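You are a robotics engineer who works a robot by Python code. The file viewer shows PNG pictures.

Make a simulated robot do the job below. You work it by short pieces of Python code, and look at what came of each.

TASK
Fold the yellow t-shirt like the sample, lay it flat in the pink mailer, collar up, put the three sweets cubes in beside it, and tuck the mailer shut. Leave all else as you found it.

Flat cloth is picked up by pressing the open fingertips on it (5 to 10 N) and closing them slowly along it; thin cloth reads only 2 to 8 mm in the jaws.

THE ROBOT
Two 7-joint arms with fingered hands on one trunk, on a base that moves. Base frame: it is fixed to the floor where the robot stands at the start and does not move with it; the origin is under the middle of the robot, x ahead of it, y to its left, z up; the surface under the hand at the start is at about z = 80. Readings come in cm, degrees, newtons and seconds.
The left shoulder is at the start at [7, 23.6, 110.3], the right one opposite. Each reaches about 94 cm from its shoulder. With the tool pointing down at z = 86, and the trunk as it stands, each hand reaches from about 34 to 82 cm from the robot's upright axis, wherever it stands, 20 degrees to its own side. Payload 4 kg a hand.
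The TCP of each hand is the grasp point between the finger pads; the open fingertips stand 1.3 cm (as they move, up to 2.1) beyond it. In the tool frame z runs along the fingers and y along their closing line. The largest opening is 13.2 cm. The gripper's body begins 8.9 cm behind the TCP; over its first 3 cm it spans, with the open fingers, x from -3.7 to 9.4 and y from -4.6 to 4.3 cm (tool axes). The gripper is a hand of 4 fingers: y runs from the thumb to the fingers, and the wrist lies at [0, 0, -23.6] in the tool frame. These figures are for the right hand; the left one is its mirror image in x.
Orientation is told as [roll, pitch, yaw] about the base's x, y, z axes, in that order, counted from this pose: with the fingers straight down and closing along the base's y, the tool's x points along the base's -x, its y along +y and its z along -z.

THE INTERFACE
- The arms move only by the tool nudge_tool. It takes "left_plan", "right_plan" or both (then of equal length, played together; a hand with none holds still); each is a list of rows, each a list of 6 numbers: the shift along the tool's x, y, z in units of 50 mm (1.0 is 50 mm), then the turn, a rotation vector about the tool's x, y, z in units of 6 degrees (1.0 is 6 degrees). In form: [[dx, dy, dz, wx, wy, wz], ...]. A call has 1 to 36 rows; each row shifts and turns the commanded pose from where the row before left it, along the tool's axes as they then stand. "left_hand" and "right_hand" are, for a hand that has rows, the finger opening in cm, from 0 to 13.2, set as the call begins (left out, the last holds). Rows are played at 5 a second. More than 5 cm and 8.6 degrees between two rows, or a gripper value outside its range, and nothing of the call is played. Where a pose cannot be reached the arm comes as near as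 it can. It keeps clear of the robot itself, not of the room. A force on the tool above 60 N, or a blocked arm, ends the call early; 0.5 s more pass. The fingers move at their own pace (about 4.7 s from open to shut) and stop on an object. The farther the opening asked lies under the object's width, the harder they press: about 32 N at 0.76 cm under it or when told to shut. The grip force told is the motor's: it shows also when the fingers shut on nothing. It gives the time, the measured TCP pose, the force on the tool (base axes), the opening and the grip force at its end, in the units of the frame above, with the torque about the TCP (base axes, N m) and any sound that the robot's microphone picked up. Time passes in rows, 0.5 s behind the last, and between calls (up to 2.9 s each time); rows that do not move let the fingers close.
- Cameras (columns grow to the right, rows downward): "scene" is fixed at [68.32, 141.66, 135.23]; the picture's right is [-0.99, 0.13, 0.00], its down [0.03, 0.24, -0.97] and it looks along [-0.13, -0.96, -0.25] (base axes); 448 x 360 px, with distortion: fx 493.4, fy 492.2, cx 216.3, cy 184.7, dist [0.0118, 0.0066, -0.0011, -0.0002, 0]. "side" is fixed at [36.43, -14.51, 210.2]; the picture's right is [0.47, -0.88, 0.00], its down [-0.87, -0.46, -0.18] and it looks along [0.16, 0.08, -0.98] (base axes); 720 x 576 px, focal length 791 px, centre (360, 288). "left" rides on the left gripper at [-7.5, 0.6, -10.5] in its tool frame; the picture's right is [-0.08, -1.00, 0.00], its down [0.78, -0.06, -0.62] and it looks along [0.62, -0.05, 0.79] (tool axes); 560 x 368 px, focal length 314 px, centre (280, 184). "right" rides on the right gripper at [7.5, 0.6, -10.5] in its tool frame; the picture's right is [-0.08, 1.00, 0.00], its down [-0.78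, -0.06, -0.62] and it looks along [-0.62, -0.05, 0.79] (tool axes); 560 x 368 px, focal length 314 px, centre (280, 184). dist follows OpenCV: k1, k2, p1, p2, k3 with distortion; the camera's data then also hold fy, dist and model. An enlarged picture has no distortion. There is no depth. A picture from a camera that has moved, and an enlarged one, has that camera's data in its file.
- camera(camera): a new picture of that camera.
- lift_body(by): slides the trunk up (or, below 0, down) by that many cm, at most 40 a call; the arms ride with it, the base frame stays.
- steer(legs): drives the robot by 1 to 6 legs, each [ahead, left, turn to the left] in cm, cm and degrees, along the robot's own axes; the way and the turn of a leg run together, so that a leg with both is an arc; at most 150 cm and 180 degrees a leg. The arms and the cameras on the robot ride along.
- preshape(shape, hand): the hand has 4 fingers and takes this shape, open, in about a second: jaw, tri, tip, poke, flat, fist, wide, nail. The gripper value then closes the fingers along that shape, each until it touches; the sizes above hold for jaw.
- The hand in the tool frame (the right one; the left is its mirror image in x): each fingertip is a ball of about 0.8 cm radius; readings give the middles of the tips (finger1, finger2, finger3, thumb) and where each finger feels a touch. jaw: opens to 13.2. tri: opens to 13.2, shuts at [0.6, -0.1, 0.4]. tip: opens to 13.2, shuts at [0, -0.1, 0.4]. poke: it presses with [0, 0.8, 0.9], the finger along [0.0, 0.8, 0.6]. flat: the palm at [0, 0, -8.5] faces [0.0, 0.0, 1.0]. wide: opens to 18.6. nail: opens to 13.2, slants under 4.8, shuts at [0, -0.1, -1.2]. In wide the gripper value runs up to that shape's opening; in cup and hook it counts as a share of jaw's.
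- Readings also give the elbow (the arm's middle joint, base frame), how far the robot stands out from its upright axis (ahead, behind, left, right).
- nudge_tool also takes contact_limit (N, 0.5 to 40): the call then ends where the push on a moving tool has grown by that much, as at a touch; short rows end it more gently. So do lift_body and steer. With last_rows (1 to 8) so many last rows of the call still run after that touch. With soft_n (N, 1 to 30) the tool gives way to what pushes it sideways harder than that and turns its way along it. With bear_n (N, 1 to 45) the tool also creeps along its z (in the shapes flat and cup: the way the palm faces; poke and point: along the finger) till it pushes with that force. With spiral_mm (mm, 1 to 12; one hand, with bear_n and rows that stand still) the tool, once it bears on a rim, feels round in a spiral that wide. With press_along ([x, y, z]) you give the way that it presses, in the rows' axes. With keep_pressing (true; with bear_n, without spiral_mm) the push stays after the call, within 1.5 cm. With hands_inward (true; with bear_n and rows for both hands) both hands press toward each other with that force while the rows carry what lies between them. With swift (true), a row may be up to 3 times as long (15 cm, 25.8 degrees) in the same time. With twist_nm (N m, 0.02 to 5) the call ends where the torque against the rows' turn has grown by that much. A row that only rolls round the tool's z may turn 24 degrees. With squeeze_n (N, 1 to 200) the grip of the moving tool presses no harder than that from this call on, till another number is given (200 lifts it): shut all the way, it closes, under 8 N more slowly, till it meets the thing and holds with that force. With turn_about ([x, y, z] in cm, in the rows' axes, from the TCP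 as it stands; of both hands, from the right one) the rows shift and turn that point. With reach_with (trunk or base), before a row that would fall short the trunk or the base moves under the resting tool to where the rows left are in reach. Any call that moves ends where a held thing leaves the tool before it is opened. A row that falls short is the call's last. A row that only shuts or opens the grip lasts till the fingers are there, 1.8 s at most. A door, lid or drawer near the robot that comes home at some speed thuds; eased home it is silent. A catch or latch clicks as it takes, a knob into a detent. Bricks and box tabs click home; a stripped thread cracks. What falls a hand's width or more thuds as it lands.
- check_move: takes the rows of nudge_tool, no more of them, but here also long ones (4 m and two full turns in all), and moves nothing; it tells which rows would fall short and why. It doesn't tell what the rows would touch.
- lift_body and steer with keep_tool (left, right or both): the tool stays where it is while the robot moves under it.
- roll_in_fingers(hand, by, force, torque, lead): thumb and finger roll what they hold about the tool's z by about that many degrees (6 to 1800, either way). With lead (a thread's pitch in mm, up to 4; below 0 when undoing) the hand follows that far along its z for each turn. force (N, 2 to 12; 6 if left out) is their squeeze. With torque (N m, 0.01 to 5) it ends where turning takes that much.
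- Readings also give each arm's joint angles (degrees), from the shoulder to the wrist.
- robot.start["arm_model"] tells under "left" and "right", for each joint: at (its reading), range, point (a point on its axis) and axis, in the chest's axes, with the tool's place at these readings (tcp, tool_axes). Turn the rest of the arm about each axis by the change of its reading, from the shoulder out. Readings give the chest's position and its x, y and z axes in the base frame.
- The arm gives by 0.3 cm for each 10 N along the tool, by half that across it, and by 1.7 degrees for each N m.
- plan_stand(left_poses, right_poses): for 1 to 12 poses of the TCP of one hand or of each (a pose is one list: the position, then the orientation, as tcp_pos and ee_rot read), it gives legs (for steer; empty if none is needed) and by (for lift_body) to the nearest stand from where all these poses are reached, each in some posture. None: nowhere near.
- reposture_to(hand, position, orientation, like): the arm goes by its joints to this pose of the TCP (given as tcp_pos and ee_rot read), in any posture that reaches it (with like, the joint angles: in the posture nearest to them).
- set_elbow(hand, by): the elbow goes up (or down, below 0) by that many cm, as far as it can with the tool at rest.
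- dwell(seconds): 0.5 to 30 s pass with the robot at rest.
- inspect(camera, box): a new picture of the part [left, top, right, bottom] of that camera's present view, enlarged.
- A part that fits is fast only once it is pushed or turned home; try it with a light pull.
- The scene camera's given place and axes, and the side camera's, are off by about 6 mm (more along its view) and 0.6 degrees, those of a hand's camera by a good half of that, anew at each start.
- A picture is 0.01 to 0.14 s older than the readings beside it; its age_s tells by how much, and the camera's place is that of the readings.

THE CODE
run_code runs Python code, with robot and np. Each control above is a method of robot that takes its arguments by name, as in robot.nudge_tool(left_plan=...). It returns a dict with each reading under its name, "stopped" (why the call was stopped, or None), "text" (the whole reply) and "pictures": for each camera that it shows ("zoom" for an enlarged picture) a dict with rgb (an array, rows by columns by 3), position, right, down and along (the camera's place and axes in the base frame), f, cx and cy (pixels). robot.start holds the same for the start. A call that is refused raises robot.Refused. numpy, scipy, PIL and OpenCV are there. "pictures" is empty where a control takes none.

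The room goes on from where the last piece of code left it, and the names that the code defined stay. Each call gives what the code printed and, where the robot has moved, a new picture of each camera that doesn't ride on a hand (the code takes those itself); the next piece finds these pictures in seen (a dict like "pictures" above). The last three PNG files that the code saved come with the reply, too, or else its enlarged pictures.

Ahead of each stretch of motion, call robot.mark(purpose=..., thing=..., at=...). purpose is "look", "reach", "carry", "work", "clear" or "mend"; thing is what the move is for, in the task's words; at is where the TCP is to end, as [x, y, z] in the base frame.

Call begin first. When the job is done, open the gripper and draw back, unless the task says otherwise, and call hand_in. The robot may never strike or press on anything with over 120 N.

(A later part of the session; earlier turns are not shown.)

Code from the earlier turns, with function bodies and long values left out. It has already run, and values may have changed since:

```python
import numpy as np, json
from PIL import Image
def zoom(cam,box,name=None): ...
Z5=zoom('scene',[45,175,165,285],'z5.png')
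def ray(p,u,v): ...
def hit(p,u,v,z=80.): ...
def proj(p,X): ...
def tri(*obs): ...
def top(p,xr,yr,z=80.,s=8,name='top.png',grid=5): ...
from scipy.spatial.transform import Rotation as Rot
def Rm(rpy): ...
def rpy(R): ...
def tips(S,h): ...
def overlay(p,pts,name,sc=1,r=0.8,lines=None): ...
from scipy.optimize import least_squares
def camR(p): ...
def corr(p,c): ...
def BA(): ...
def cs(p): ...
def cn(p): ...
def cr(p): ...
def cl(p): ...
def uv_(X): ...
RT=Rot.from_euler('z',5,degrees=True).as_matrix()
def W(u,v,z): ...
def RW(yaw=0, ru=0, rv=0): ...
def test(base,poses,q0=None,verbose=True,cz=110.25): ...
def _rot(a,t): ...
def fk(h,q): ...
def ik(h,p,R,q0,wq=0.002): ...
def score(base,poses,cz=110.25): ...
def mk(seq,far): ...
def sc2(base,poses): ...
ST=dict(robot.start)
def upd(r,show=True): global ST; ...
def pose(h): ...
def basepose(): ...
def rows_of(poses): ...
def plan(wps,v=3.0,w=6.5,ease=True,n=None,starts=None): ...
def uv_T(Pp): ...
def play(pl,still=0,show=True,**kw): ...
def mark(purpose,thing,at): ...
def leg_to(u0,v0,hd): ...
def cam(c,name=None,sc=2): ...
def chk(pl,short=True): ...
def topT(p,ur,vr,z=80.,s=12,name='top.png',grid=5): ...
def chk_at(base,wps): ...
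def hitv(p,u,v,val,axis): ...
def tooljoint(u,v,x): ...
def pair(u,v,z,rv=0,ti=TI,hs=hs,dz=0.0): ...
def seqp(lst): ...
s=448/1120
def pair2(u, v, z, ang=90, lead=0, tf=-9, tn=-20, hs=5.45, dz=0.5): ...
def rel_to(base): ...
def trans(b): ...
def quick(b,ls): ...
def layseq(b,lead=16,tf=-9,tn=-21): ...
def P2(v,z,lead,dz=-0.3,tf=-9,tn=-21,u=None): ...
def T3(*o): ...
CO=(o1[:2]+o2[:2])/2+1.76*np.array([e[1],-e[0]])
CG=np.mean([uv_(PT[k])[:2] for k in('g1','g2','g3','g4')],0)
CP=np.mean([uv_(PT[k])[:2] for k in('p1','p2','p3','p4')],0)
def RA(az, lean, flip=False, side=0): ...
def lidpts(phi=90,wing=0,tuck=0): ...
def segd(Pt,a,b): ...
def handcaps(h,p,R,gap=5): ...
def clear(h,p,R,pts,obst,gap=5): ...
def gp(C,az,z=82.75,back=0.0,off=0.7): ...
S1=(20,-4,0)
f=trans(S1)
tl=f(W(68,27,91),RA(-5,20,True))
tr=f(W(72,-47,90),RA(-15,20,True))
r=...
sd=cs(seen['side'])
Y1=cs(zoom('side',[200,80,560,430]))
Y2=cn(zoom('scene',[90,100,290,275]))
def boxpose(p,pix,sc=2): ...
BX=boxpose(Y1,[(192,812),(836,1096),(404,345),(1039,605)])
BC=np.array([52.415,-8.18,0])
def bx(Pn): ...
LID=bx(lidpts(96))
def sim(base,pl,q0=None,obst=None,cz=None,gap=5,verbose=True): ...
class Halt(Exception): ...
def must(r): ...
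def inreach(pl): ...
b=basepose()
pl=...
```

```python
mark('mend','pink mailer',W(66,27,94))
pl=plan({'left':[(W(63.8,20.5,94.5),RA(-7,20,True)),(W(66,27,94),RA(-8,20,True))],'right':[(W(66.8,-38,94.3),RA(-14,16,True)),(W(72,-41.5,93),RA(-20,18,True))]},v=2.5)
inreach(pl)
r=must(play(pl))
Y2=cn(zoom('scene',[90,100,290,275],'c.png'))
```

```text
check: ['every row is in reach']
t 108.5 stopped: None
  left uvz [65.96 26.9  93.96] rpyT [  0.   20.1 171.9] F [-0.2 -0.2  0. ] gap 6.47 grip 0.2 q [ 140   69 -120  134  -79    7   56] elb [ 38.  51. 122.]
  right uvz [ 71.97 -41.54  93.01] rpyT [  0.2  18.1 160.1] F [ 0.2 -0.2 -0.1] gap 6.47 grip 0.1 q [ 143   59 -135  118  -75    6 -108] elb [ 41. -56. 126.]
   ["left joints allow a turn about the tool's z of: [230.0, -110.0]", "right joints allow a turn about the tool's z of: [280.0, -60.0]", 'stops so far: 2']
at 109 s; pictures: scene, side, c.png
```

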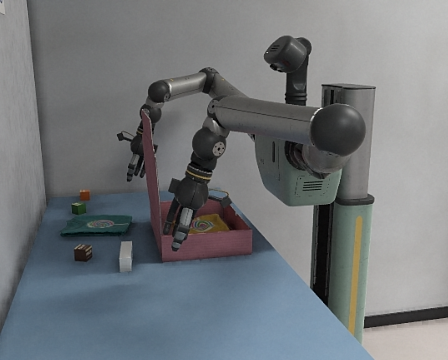

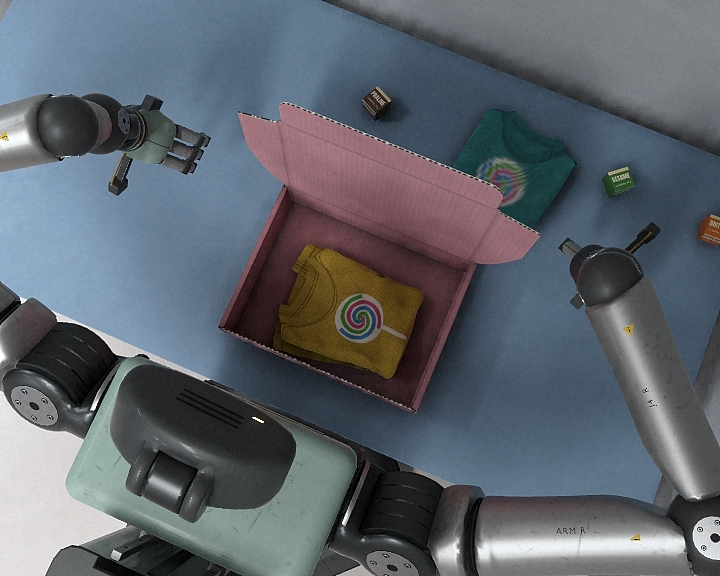

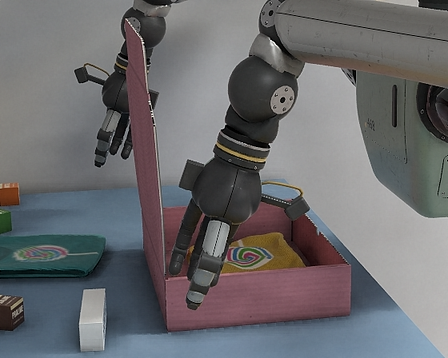

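```python
LID=bx(lidpts(93.5))
def gp(C,az,z=82.75,back=0.0,off=0.7,le=30,side=0):
    d=np.array([np.cos(np.radians(az)),np.sin(np.radians(az))]); c=np.array(C)-off*d
    R=RA(az,le,True,side); return (W(*c,z)-back*R[:,2],R)
b=basepose()
for dz in(0,15,25):
  cz=ST['chest position'][2]+dz; print('--- lift',dz)
  st={h:(pose(h)[0]+[0,0,dz],pose(h)[1]) for h in('left','right')}
  for az,le,side in[(-26,25,0),(-26,12,0),(-26,20,-10),(-116,25,0),(-116,12,0)]:
    wl=[(W(82,22,95+dz/2),RA(az*.6,le,True,side)),gp(CP,az,back=7,le=le,side=side),gp(CP,az,le=le,side=side)]
    print(az,le,side,end=' ');o=sim(b,plan({'left':wl},starts=st),cz=cz)
  for az,le in[(-50,30),(-50,20),(40,30)]:
    wr=[gp(CG,az,back=7,le=le),gp(CG,az,le=le)]
    print(az,le,end=' ');o=sim(b,plan({'right':wr},starts=st),cz=cz)
  print('orange',end=' ');o=sim(b,plan({'right':[gp(CO,2,back=7),gp(CO,2)]},starts=st),cz=cz)
```

```text
--- lift 0
-26 25 0 left maxerr 0.0 arm clr -0.9 hand clr 3.1 min elbow v 29 end q [ 108.   19. -119.   85.  -50.    2.   43.] elb [ 59.  29. 120.]
-26 12 0 left maxerr 0.0 arm clr -0.4 hand clr 5.2 min elbow v 23 end q [ 107.    9. -121.   68.  -59.   19.   38.] elb [ 60.  23. 120.]
-26 20 -10 left maxerr 0.0 arm clr 1.4 hand clr 5.6 min elbow v 29 end q [ 106.   20. -118.   77.  -48.   17.   37.] elb [ 59.  29. 119.]
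-116 25 0 left maxerr 0.3 arm clr -1.1 hand clr 6.5 min elbow v 17 end q [ 100.   -1. -142.   35.  -43.   71.  -55.] elb [ 61.  18. 115.]
-116 12 0 left maxerr 0.0 arm clr -1.2 hand clr 6.3 min elbow v 15 end q [ 104.   -5. -141.   39.  -54.   59.  -59.] elb [ 61.  15. 117.]
-50 30 right maxerr 0.0 arm clr 1.7 hand clr 3.3 min elbow v -55 end q [ 111.   26. -136.   72.  -63.   -1.  -85.] elb [ 57. -40. 121.]
-50 20 right maxerr 0.0 arm clr 3.9 hand clr 4.9 min elbow v -55 end q [ 110.   25. -136.   63.  -64.   12.  -92.] elb [ 58. -40. 120.]
40 30 right maxerr 4.2 arm clr 6.5 hand clr 6.4 min elbow v -57 end q [ 116.   45. -146.   72.  -24.   31. -171.] elb [ 51. -50. 120.]
orange right maxerr 0.0 arm clr 6.5 hand clr 7.3 min elbow v -59 end q [ 115.   56. -141.   67.  -37.   17. -162.] elb [ 46. -55. 118.]
--- lift 15
-26 25 0 left maxerr 0.0 arm clr 0.5 hand clr 2.8 min elbow v 27 end q [  92.   15. -124.   76.  -38.   -6.   38.] elb [ 61.  27. 126.]
-26 12 0 left maxerr 0.0 arm clr 0.5 hand clr 5.0 min elbow v 21 end q [  92.    5. -126.   59.  -49.   13.   36.] elb [ 62.  21. 126.]
-26 20 -10 left maxerr 0.0 arm clr 3.4 hand clr 5.5 min elbow v 27 end q [  91.   16. -123.   68.  -37.   10.   32.] elb [ 61.  27. 125.]
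-116 25 0 left maxerr 0.8 arm clr 0.0 hand clr 7.0 min elbow v 16 end q [  81.   -5. -146.   18.  -30.   68.  -51.] elb [ 60.  16. 118.]
-116 12 0 left maxerr 0.3 arm clr -2.2 hand clr 6.8 min elbow v 13 end q [  84.   -9. -146.   22.  -45.   57.  -59.] elb [ 60.  13. 120.]
-50 30 right maxerr 0.0 arm clr 3.9 hand clr 3.5 min elbow v -55 end q [  94.   22. -138.   61.  -52.   -6.  -84.] elb [ 60. -38. 126.]
-50 20 right maxerr 0.0 arm clr 5.8 hand clr 6.1 min elbow v -55 end q [  93.   22. -137.   53.  -52.    8.  -90.] elb [ 60. -38. 126.]
40 30 right maxerr 3.8 arm clr 14.7 hand clr 6.9 min elbow v -57 end q [  94.   40. -146.   59.   -8.   29. -171.] elb [ 54. -48. 126.]
orange right maxerr 0.0 arm clr 14.7 hand clr 7.5 min elbow v -59 end q [  93.   51. -140.   56.  -17.   16. -156.] elb [ 50. -53. 125.]
--- lift 25
-26 25 0 left maxerr 0.0 arm clr 1.0 hand clr 2.7 min elbow v 24 end q [  80.   10. -127.   63.  -30.   -6.   33.] elb [ 61.  24. 128.]
-26 12 0 left maxerr 0.0 arm clr -1.3 hand clr 4.9 min elbow v 17 end q [  80.   -1. -130.   43.  -42.   14.   32.] elb [ 60.  17. 128.]
-26 20 -10 left maxerr 0.0 arm clr 3.4 hand clr 5.3 min elbow v 24 end q [  79.   10. -126.   54.  -30.   12.   28.] elb [ 60.  24. 128.]
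-116 25 0 left maxerr 3.6 arm clr 1.3 hand clr 9.4 min elbow v 15 end q [  70.   -5. -146.   13.  -21.   60.  -47.] elb [ 58.  15. 122.]
-116 12 0 left maxerr 2.7 arm clr -2.1 hand clr 9.2 min elbow v 13 end q [  73.   -9. -146.   16.  -36.   49.  -55.] elb [ 59.  13. 124.]
-50 30 right maxerr 0.0 arm clr 3.7 hand clr 5.1 min elbow v -55 end q [  79.   15. -140.   44.  -44.   -4.  -86.] elb [ 60. -34. 128.]
-50 20 right maxerr 0.0 arm clr 4.9 hand clr 8.5 min elbow v -55 end q [  78.   14. -140.   33.  -44.   13.  -91.] elb [ 59. -34. 127.]
40 30 right maxerr 3.1 arm clr 13.8 hand clr 10.4 min elbow v -58 end q [  77.   33. -144.   40.    2.   32. -170.] elb [ 55. -44. 127.]
orange right maxerr 0.0 arm clr 20.5 hand clr 12.0 min elbow v -59 end q [  73.   42. -137.   36.   -6.   21. -151.] elb [ 52. -48. 126.]
at 109 s; pictures: none, as the robot has not moved
```

```python
dz=15; cz=ST['chest position'][2]+dz
st={h:(pose(h)[0]+[0,0,dz],pose(h)[1]) for h in('left','right')}
LL=dict(le=20,side=-13); LR=dict(le=30)
UB=61.9+BX[0]
reach1={'left':[(W(82,22,100),RA(-15,20,True,-10)),gp(CP,-26,82.6,back=7,**LL)],'right':[(W(81,-38,98),RA(-38,26,True)),gp(CG,-50,back=7,**LR)]}
down1={'left':[gp(CP,-26,82.6,**LL)],'right':[gp(CG,-50,**LR)]}
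ret1={'left':[(W(86,4,89),RA(-26,20,True,-13)),(W(80,21,94),RA(-15,15,True,-13)),(W(66,23,95),RA(-5,10,True,-13)),(W(60,14,95),RA(0,10,True,-13)),(W(61,1,92),RA(0,17,True,-13)),gp((UB,-0.5),0,86.5,**LL)],
      'right':[(W(89,-40,89),RA(-50,30,True)),(W(79,-39,93),RA(-25,20,True)),(W(67,-38,94),RA(-5,10,True)),(W(59.5,-31,94),RA(0,12,True)),(W(61,-18,92),RA(0,25,True)),gp((UB,-15.2),0,86.5,**LR)]}
q=None;s0=st
for nm,w in[('reach',reach1),('down',down1),('ret',ret1)]:
    pl=plan(w,starts=s0); print(nm,len(pl['left'])); o=sim(b,pl,q0=q,cz=cz,gap=5.5 if nm!='ret' else 3.5)
    q={h:o[h][-1][0] for h in o}; s0={h:pl[h][-1] for h in pl}
go2={'right':[(W(61,-17,92),RA(0,25,True)),(W(59.5,-31,94),RA(0,12,True)),(W(67,-40,94),RA(0,12,True)),(W(79,-54,92),RA(2,24,True)),gp(CO,2,back=7),gp(CO,2)]}
pl=plan(go2,starts=s0);o=sim(b,pl,q0=q,cz=cz,gap=5.5);print([x[3][3].round(0).tolist() for x in o['right'][::3]])
```

```text
reach 17
left maxerr 0.0 arm clr 7.0 hand clr 6.7 min elbow v 32 end q [  98.   24. -121.   78.  -40.   13.   32.] elb [ 60.  32. 129.]
right maxerr 0.0 arm clr 3.2 hand clr 2.0 min elbow v -55 end q [ 103.   25. -136.   75.  -59.   -8.  -79.] elb [ 59. -39. 131.]
down 6
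left maxerr 0.0 arm clr 3.4 hand clr 7.9 min elbow v 28 end q [  90.   17. -122.   67.  -36.   14.   31.] elb [ 61.  28. 124.]
right maxerr 0.0 arm clr 3.9 hand clr 11.4 min elbow v -39 end q [  94.   22. -138.   61.  -52.   -6.  -84.] elb [ 60. -38. 126.]
ret 27
left maxerr 0.0 arm clr 3.4 hand clr 0.9 min elbow v 28 end q [  98.   22. -122.  125.  -51.  -30.   92.] elb [ 60.  31. 129.]
right maxerr 0.0 arm clr 3.5 hand clr 0.8 min elbow v -56 end q [ 106.   14. -135.  132.  -60.  -41.  -67.] elb [ 60. -33. 133.]
right maxerr 0.0 arm clr 8.7 hand clr 1.3 min elbow v -58 end q [  93.   51. -140.   56.  -17.   16. -156.] elb [ 50. -53. 125.]
[[60.0, -33.0, 133.0], [58.0, -37.0, 139.0], [50.0, -49.0, 139.0], [42.0, -56.0, 136.0], [41.0, -57.0, 135.0], [40.0, -58.0, 134.0], [40.0, -58.0, 132.0], [44.0, -57.0, 130.0], [49.0, -53.0, 126.0]]
at 109 s; pictures: none, as the robot has not moved
```

```python
mark('reach','sweets cubes',W(*CP,82.6))
r=must(upd(robot.lift_body(by=15),False))
pl=plan(reach1,v=3.2); inreach(pl); o=sim(basepose(),pl,gap=5.5)
r=must(play(pl,left_hand=5.6,right_hand=5.6))
L=cam('left','l.png');Rr=cam('right','r.png')
```

```text
check: ['every row is in reach']
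left maxerr 0.0 arm clr 7.0 hand clr 6.7 min elbow v 32 end q [  98.   24. -122.   78.  -39.   14.   33.] elb [ 60.  32. 129.]
right maxerr 0.0 arm clr 3.2 hand clr 2.0 min elbow v -55 end q [ 103.   24. -136.   75.  -59.   -8.  -78.] elb [ 59. -39. 131.]
t 114.3 stopped: None
  left uvz [86.48  4.36 89.14] rpyT [ 13.  20. 154.] F [0.2 0.2 0.3] gap 5.58 grip 0.0 q [  99   26 -121   81  -40   12   33] elb [ 59.  32. 129.]
  right uvz [ 88.89 -38.58  88.89] rpyT [ -0.1  29.7 130.1] F [-0.3 -0.4 -0.1] gap 5.54 grip 0.2 q [  99   29 -125   76  -66  -15  -82] elb [ 58. -42. 129.]
   ["left joints allow a turn about the tool's z of: [220.0, -160.0]", "right joints allow a turn about the tool's z of: [270.0, -100.0]", 'stops so far: 2']
at 114 s; pictures: scene, side, l.png, r.png
```

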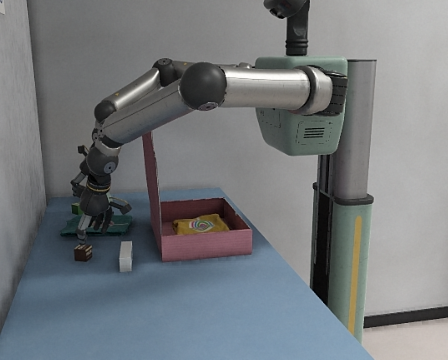

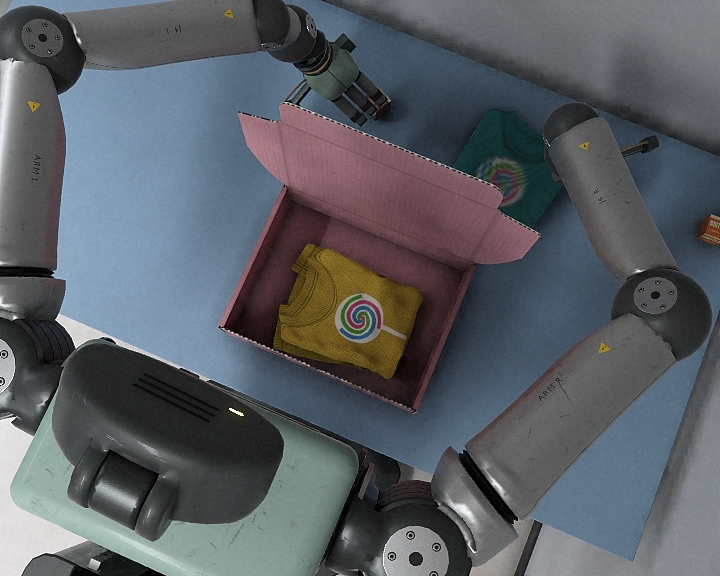

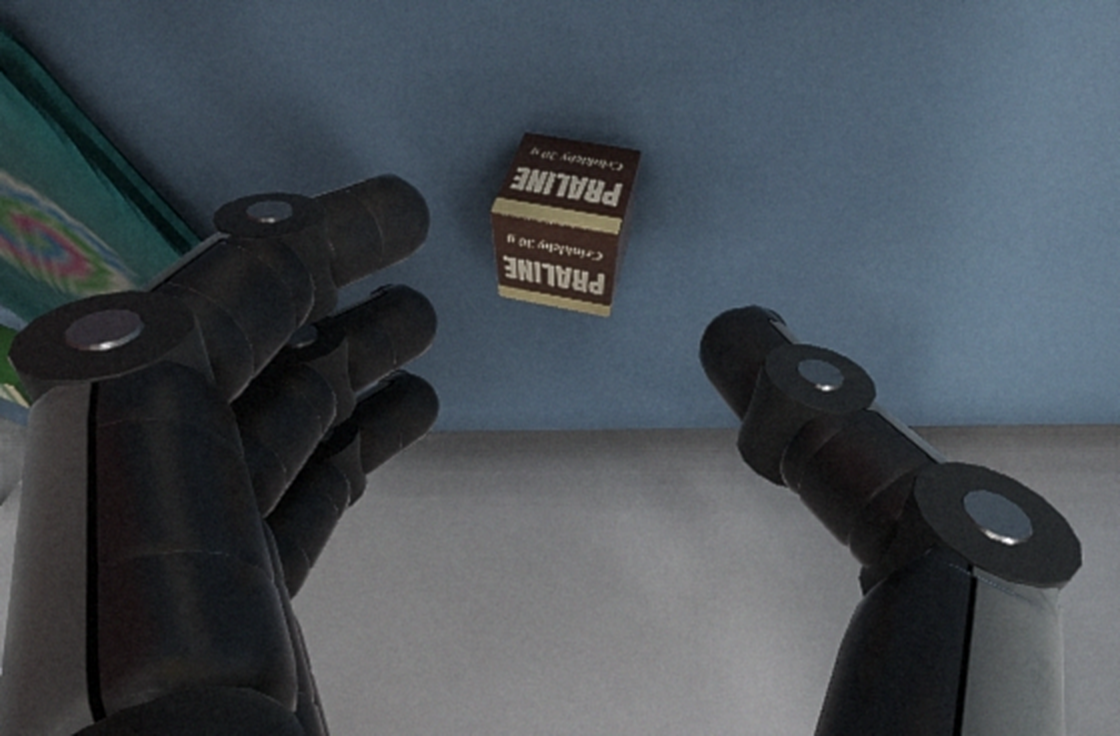

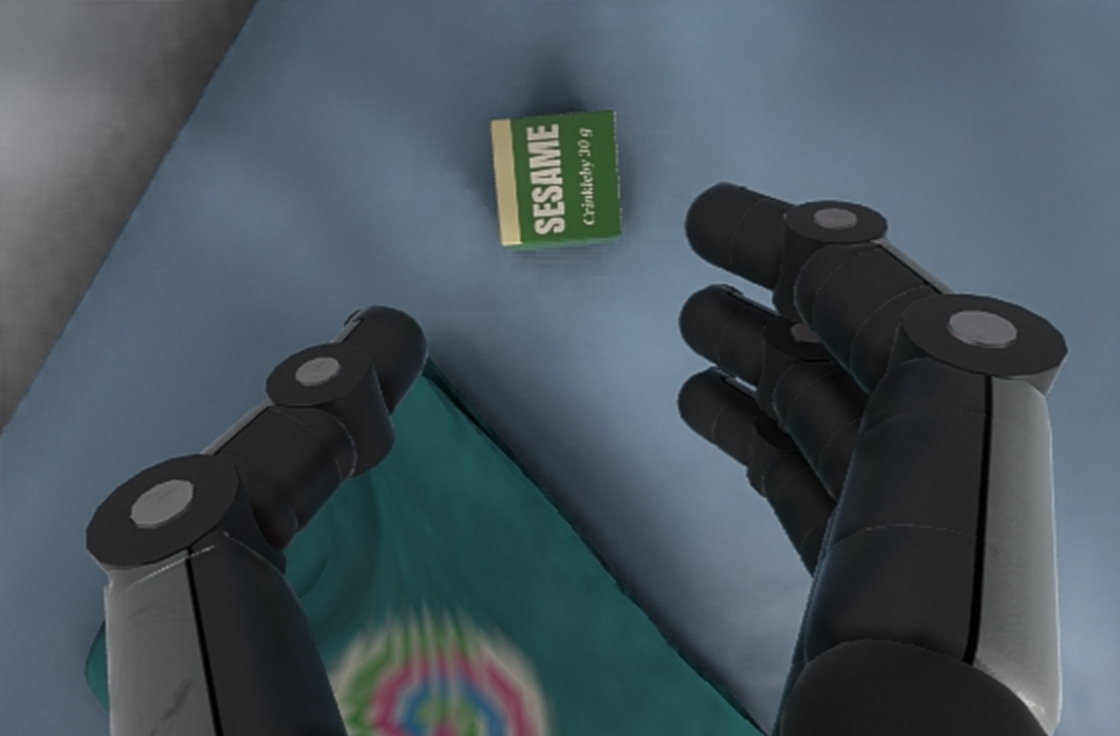

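```python
def fitcube(p,C0,az,obs,sz=3.52):
    # obs: ((a,b,c),(u,v)) with a along az, b to its left, c 1 top/0 bottom
    def f(x):
        Rz=Rot.from_euler('z',x[3],degrees=True).as_matrix();r=[]
        for (a_,b_,c_),q in obs:
            X=x[:3]+Rz@np.array([a_*sz/2,b_*sz/2,c_*sz]); r+=list(proj(p,RT@X)-np.array(q)/2)
        r.append((x[2]-80.2)/0.5); return r
    s_=least_squares(f,[*C0,80,az]);print(s_.x,np.abs(s_.fun).max().round(2));return s_.x
xP=fitcube(L,CP,-26,[((-1,-1,1),(492,211)),((-1,1,1),(620,235)),((1,-1,1),(500,294)),((1,1,1),(610,317)),((-1,-1,0),(526,133)),((-1,1,0),(641,151))])
xG=fitcube(Rr,CG,-50,[((1,1,1),(491,121)),((1,-1,1),(616,111)),((-1,-1,1),(622,235)),((-1,1,1),(502,246))])
print(CP,CG)
```

```text
[ 88.76   1.7   80.75 -26.63] 1.09
[ 91.47 -41.78  80.   -49.51] 0.77
[88.56  1.64] [ 91.61 -41.81]
at 114 s; pictures: none, as the robot has not moved
```

```python
down1={'left':[gp(xP[:2],-26.5,82.6+.65,**LL)],'right':[gp(xG[:2],-49.6,82.85,**LR)]}
pl=plan(down1,v=1.8); inreach(pl); o=sim(basepose(),pl,gap=5.5)
r=must(play(pl))
r=must(upd(robot.nudge_tool(left_plan=[[0]*6]*5,right_plan=[[0]*6]*5,left_hand=2.7,right_hand=2.7,squeeze_n=12)))
print(ST['left_fingertips'],ST['right_fingertips'])
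L=cam('left','l.png');Rr=cam('right','r.png')
```

```text
check: ['every row is in reach']
left maxerr 0.0 arm clr 3.9 hand clr 7.8 min elbow v 28 end q [  91.   17. -123.   67.  -36.   15.   30.] elb [ 61.  28. 125.]
right maxerr 0.0 arm clr 4.1 hand clr 11.3 min elbow v -41 end q [  90.   25. -128.   61.  -56.  -12.  -90.] elb [ 59. -40. 125.]
t 116.6 stopped: None
  left uvz [88.1   2.1  83.29] rpyT [ 13.   19.9 153.5] F [0.3 0.4 0.4] gap 5.58 grip 0.1 q [  92   19 -123   70  -36   14   31] elb [ 61.  28. 125.]
  right uvz [ 91.02 -41.27  82.83] rpyT [ -0.2  29.9 130. ] F [-0.  -0.1 -0.4] gap 5.54 grip 0.1 q [  91   28 -124   64  -59  -16  -90] elb [ 59. -41. 124.]
   ["left joints allow a turn about the tool's z of: [220.0, -250.0]", "right joints allow a turn about the tool's z of: [360.0, -90.0]", 'stops so far: 2']
t 118.8 stopped: None
  left uvz [88.11  2.11 83.3 ] rpyT [ 13.   19.9 153.5] F [0.2 0.1 1. ] gap 3.16 grip 12.1 q [  92   19 -123   70  -36   14   31] elb [ 61.  28. 125.]
  right uvz [ 91.02 -41.26  82.85] rpyT [ -0.2  30.  130. ] F [-0.1 -0.1  0.2] gap 3.08 grip 11.7 q [  91   28 -124   64  -59  -16  -90] elb [ 59. -41. 124.]
   ['left_mean force: [0.46, 0.21, 0.65]', 'left_touch: [-, [-0.04, 1.99, 0.41], [2.28, 1.83, 0.41], [0.01, -1.65, 0.53]]', 'right_mean force: [-0.08, -0.02, -0.29]', 'right_touch: [[2.06, 1.88, 0.84], [0.02, 2.03, 0.58], -, [0.04, -1.59, 0.28]]', "left joints allow a turn about the tool's z of: [220.0, -250.0]", "right joints allow a turn about the tool's z of: [360.0, -90.0]", 'stops so far: 2']
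[[-2.29, 1.71, 0.46], [0.02, 2.47, 0.54], [2.36, 2.37, 0.51], [0.01, -2.4, 0.27]] [[2.24, 2.33, 0.39], [-0.08, 2.48, 0.61], [-2.28, 1.74, 0.34], [0.07, -2.3, 0.33]]
at 119 s; pictures: scene, side, l.png, r.png
```

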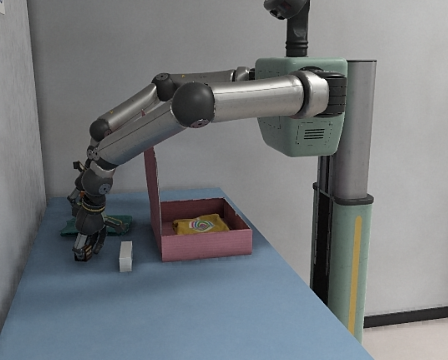

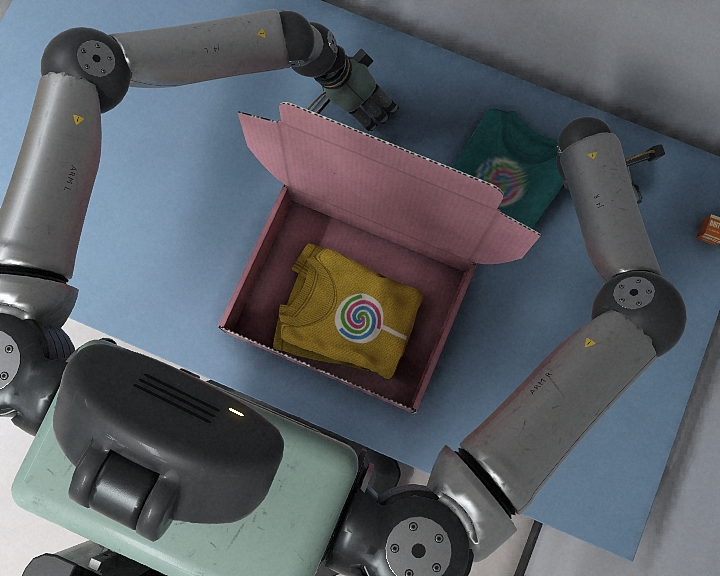

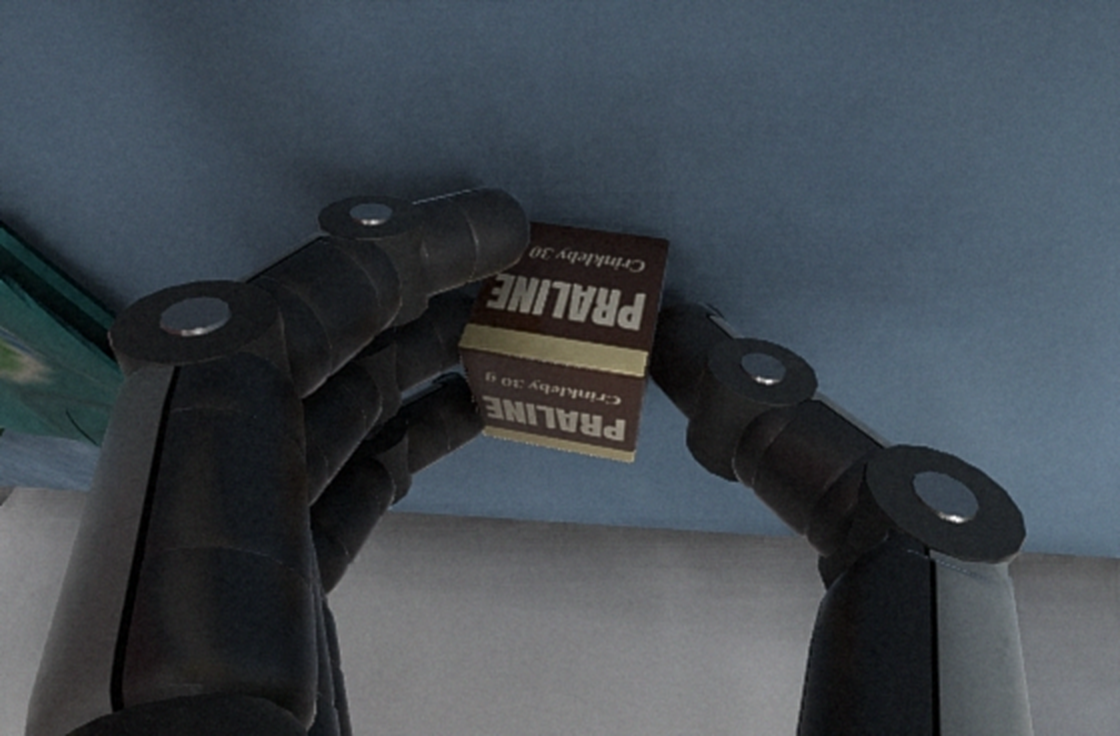

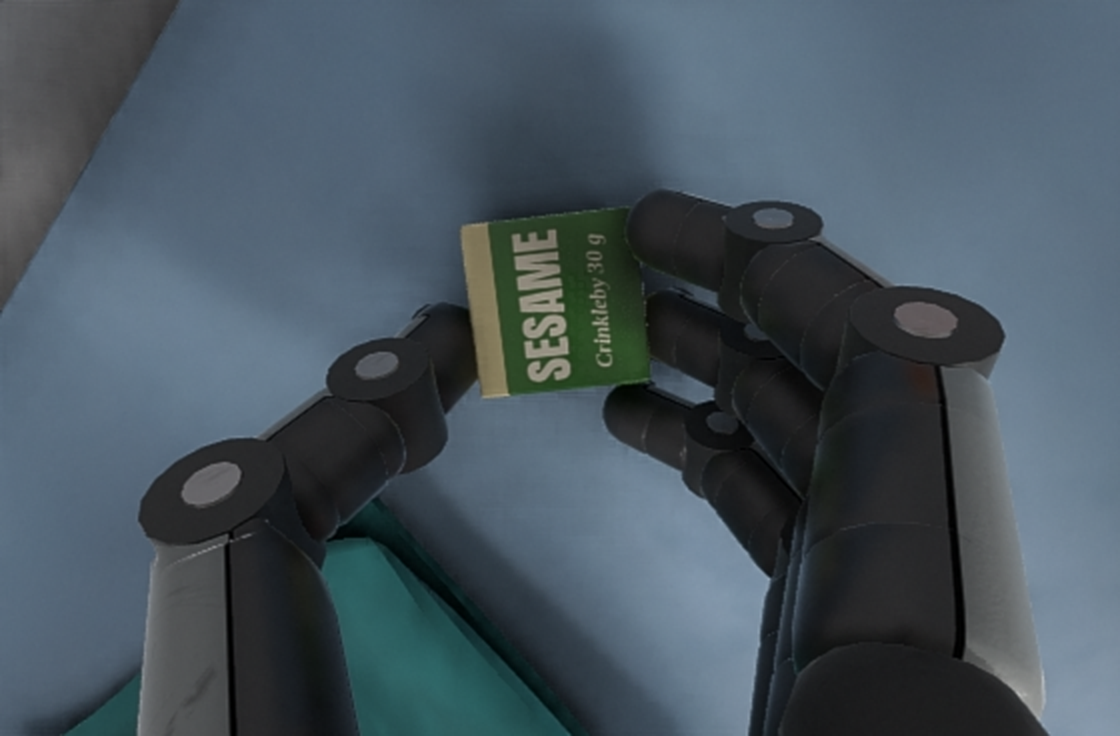

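```python
VL,VR=-0.3,-15.3
ret1={'left':[(W(86.5,4,89),RA(-26,20,True,-13)),(W(80,22,94),RA(-15,15,True,-13)),(W(66,24,95),RA(-5,10,True,-13)),(W(59.5,14,95),RA(0,10,True,-13)),(W(61,2,93),RA(0,17,True,-13)),gp((UB-.3,VL),0,89.5,**LL)],
      'right':[(W(89,-40,89),RA(-50,30,True)),(W(79,-39.5,93),RA(-25,20,True)),(W(66.5,-38.5,94),RA(-5,10,True)),(W(58.8,-31,94),RA(0,12,True)),(W(60.5,-18.5,92.5),RA(0,25,True)),gp((UB-.3,VR),0,89,**LR)]}
pl=plan(ret1,v=3.2); inreach(pl); o=sim(basepose(),pl,gap=3.5)
for h in pl: print(h,[clear(h,p,R,x[3],LID,3.5)[1] for (p,R),x in zip(pl[h],o[h])])
mark('carry','sweets cubes',W(UB-.7,VL,83.3))
r=must(play(pl))
L=cam('left','l.png');Rr=cam('right','r.png')
```

```text
check: ['right hand would fall short: row 21 (row 21: joint 4, 5 at its end (1 is at the shoulder); short by 3.3 cm and 4.0 degrees; another posture of the arm reaches the last pose; with reach_with the robot looks for a place from which the rows are in reach)']
Traceback (most recent call last):
  File "code71", line 5, in <module>
    pl=plan(ret1,v=3.2); inreach(pl); o=sim(basepose(),pl,gap=3.5)
                         ~~~~~~~^^^^
  File "code64", line 29, in inreach
    if 'every row' not in r['text']: raise Halt('reach')
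                                     ^^^^^^^^^^^^^^^^^^^
Halt: reach
at 119 s; pictures: scene, side
```

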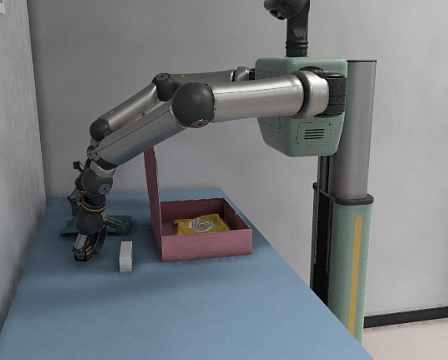

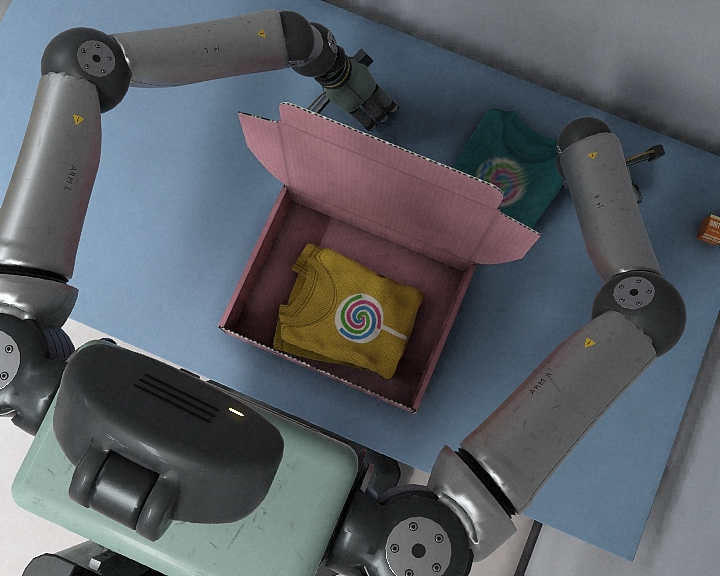

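```python
ret1['right']=[(W(89,-40,89),RA(-50,30,True)),(W(79,-39.5,92),RA(-25,20,True)),(W(66.5,-38.5,92.5),RA(-5,10,True)),(W(59.7,-31,92.3),RA(0,11,True)),(W(60.7,-18,91.5),RA(0,17,True)),gp((UB-.3,VR),0,88,le=28)]
pl=plan(ret1,v=3.2); inreach(pl); o=sim(basepose(),pl,gap=3.5)
cc={h:[clear(h,p,R,x[3],LID,3.5)[1] for (p,R),x in zip(pl[h],o[h])] for h in pl};print(cc)
if min(min(c) for c in cc.values())<0.6: raise Halt('tight')
mark('carry','sweets cubes',W(UB-.7,VL,83.3))
r=must(play(pl))
L=cam('left','l.png');Rr=cam('right','r.png')
```

```text
check: ['every row is in reach']
left maxerr 0.0 arm clr 4.0 hand clr 1.4 min elbow v 28 end q [ 103.   23. -120.  129.  -53.  -27.   97.] elb [ 59.  31. 132.]
right maxerr 0.0 arm clr 3.4 hand clr 1.1 min elbow v -58 end q [ 100.   22. -123.  133.  -71.  -39.  -71.] elb [ 59. -38. 130.]
{'left': [9.7, 9.4, 8.7, 7.8, 6.8, 5.9, 5.9, 7.3, 8.6, 8.3, 7.5, 6.0, 5.2, 5.0, 5.0, 5.0, 4.5, 4.8, 5.2, 5.1, 4.8, 4.4, 3.9, 3.0, 1.9, 1.4], 'right': [14.0, 13.6, 12.7, 11.4, 10.2, 8.9, 7.7, 6.6, 5.5, 4.9, 4.6, 4.5, 4.2, 3.6, 3.5, 4.2, 5.1, 3.2, 2.0, 1.5, 1.6, 1.6, 1.7, 1.7, 1.7, 1.1]}
t 124.9 stopped: None
  left uvz [63.15 -0.36 89.4 ] rpyT [ 13.2  19.9 180. ] F [ 0.4 -0.   0.1] gap 3.16 grip 12.5 q [ 101   24 -118  130  -55  -29   96] elb [ 59.  32. 131.]
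  right uvz [ 63.11 -15.32  87.95] rpyT [  0.   27.7 180. ] F [ 0.2 -0.  -0.6] gap 2.81 grip 3.9 q [ 100   21 -122  134  -73  -39  -68] elb [ 60. -37. 130.]
   ['left_touch: [-, [0.06, 1.94, 0.37], [2.33, 1.78, 0.44], [0.0, -1.81, 0.62]]', 'right_touch: [[1.88, 1.92, 1.09], [-0.04, 1.96, 0.54], [-1.73, 1.65, 1.3], [0.03, -1.63, 0.37]]', "left joints allow a turn about the tool's z of: [270.0, -80.0]", "right joints allow a turn about the tool's z of: [240.0, -110.0]", 'stops so far: 2']
at 125 s; pictures: scene, side, l.png, r.png
```

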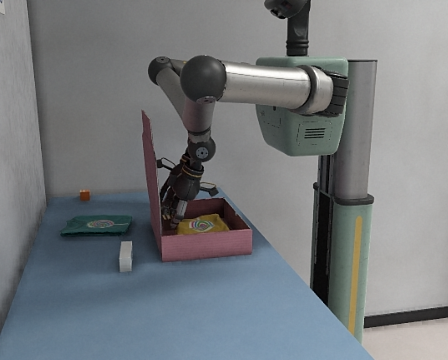

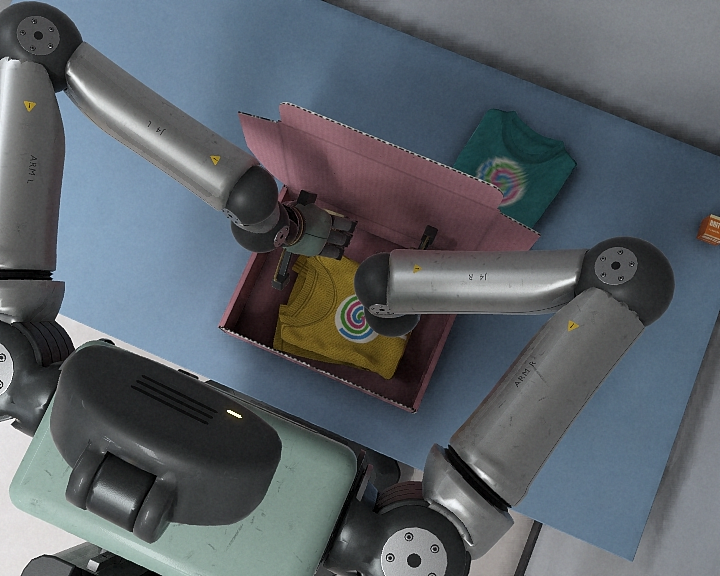

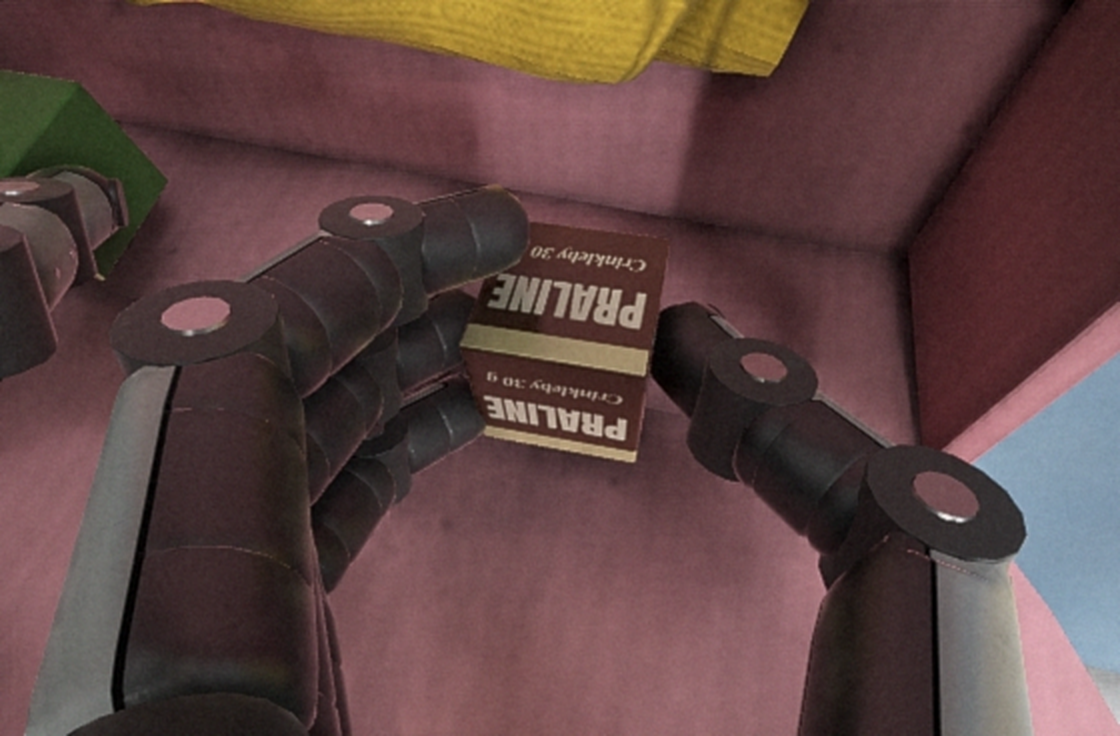

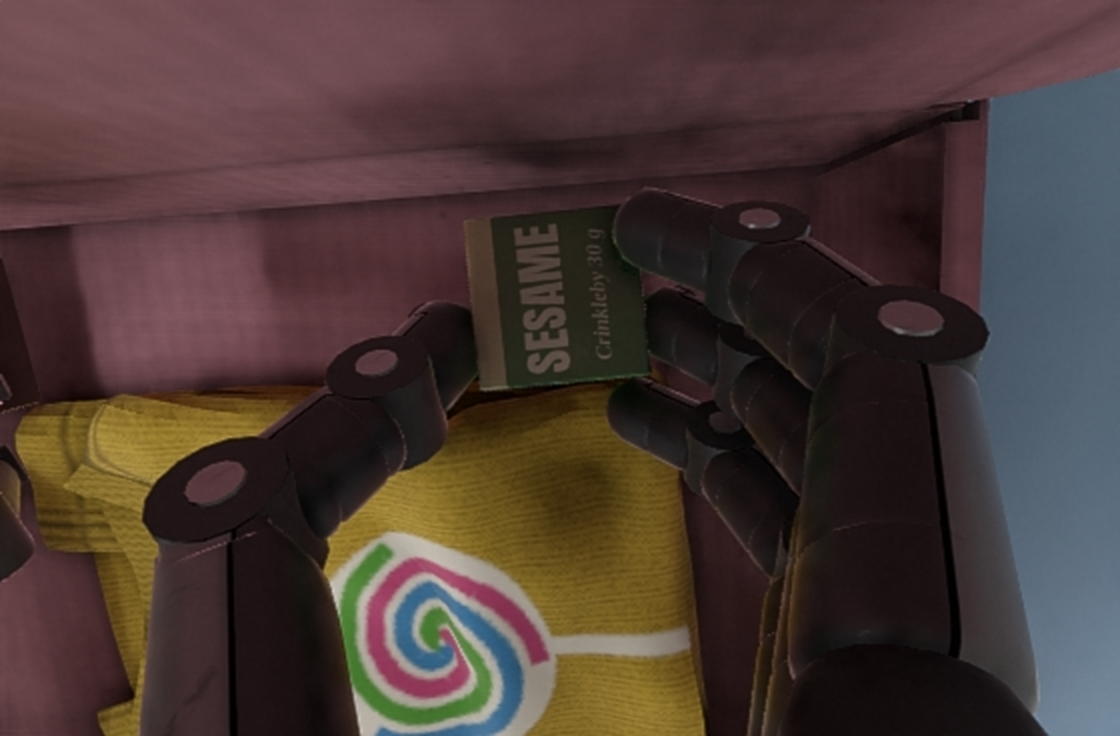

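```python
print('floor BL',uv_(hit(L,908/2,250/2,80.4)),'floor back',uv_(hit(L,500/2,190/2,80.4)),'shirt',uv_(hit(L,620/2,83/2,82.5)),uv_(hit(L,770/2,76/2,80.8)))
print('floor BR',uv_(hit(Rr,822/2,168/2,80.4)),'floor back',uv_(hit(Rr,200/2,213/2,80.4)),'shirt',uv_(hit(Rr,300/2,387/2,81.3)))
def fit6(obs,x0,sz=3.52):
    def f(x):
        Rz=Rot.from_euler('xyz',x[3:],degrees=True).as_matrix();r=[]
        for p,c,q,w in obs: r+=list(w*(proj(p,RT@(x[:3]+Rz@np.array(c)*sz/2))-np.array(q)/2))
        return r
    s_=least_squares(f,x0);print(s_.x,np.abs(s_.fun).max().round(2));return s_.x
g=fit6([(Rr,(1,1,1),(465,220),1),(Rr,(-1,-1,1),(647,376),1),(Rr,(-1,1,1),(480,389),1),(Rr,(1,-1,1),(628,206),.4)],[63.8,-15.3,87,0,0,0])
c=cl(zoom('left',[0,20,150,160],'c.png'))
d=cr(zoom('right',[215,85,345,205],'d.png'))
pp=fit6([(L,(-1,-1,1),(460,346),1),(L,(-1,1,1),(646,376),1),(L,(1,-1,1),(482,434),1),(L,(1,1,1),(635,461),1),(L,(-1,1,-1),(669,239),1)],[63.8,-.3,88,0,0,0])
```

```text
floor BL [67.22  8.68 80.4 ] floor back [67.66 -4.83 80.4 ] shirt [61.6  -0.61 82.5 ] [61.93  2.96 80.8 ]
floor BR [ 67.   -23.64  80.4 ] floor back [67.05 -3.53 80.4 ] shirt [61.21 -6.44 81.3 ]
[ 63.73 -15.23  86.31   5.38   9.34   1.26] 1.01
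[63.9  -0.31 88.66 -2.05 -1.05  1.67] 0.94
at 125 s; pictures: c.png, d.png
```

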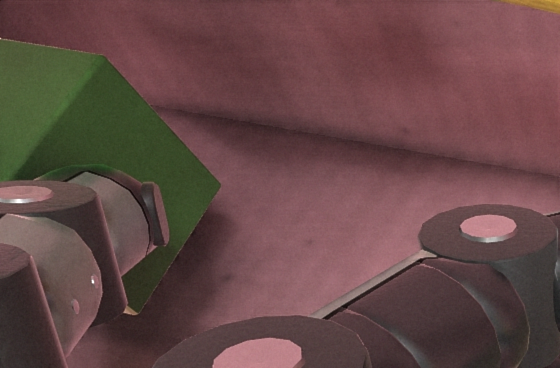

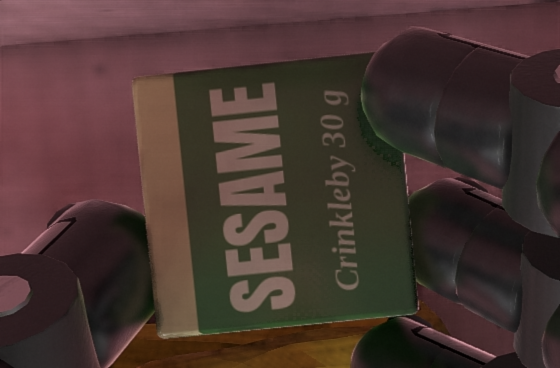

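```python
dn={'left':[(W(63.55,VL,83.7),RA(0,20,True,-13))],'right':[(W(63.1,VR,84.2),RA(0,35,True))]}
pl=plan(dn,v=1.5); inreach(pl)
r=must(play(pl))
r=must(upd(robot.nudge_tool(left_plan=[[0]*6]*4,right_plan=[[0]*6]*4,bear_n=2)))
L=cam('left','l.png');Rr=cam('right','r.png')
```

```text
check: ['every row is in reach']
t 126.6 stopped: None
  left uvz [63.64 -0.27 83.74] rpyT [ 12.9  20.3 179.9] F [ 0.   0.  -0.1] gap 3.12 grip 12.1 q [  94   23 -122  124  -49  -35   88] elb [ 60.  31. 127.]
  right uvz [ 63.13 -15.32  84.17] rpyT [   0.2   35.3 -179.8] F [-0.1  0.1 -0.5] gap 2.89 grip 6.5 q [  92   14 -129  131  -77  -54  -58] elb [ 61. -33. 125.]
   ['left_touch: [-, [0.01, 2.09, 0.46], [2.29, 1.83, 0.36], [0.03, -1.72, 0.49]]', 'right_touch: [[1.84, 1.88, 0.97], [-0.06, 1.97, 0.6], [-1.79, 1.75, 1.26], [-0.01, -1.61, 0.36]]', "left joints allow a turn about the tool's z of: [270.0, -90.0]", "right joints allow a turn about the tool's z of: [230.0, -120.0]", 'stops so far: 2']
t 127.9 stopped: None
  left uvz [63.63 -0.31 83.6 ] rpyT [ 12.9  20.3 180. ] F [-0.  -0.3  0.1] gap 3.12 grip 11.9 q [  94   23 -123  124  -48  -35   88] elb [ 60.  31. 126.]
  right uvz [ 63.23 -15.33  83.98] rpyT [   0.2   35.3 -179.9] F [-0.1  0.  -0.5] gap 2.85 grip 3.8 q [  92   14 -129  130  -76  -54  -59] elb [ 61. -33. 125.]
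   ['left_mean force: [0.04, -0.22, -0.01]', 'left_touch: [-, [-0.01, 1.95, 0.43], [2.44, 1.81, 0.4], [-0.01, -1.83, 0.5]]', 'right_mean force: [0.04, -0.05, -0.51]', 'right_touch: [[1.92, 1.98, 1.07], [0.0, 1.98, 0.64], [-1.8, 1.96, 1.41], [0.02, -1.56, 0.39]]', "left joints allow a turn about the tool's z of: [270.0, -90.0]", "right joints allow a turn about the tool's z of: [230.0, -120.0]", 'stops so far: 2']
at 128 s; pictures: scene, side, l.png, r.png
```

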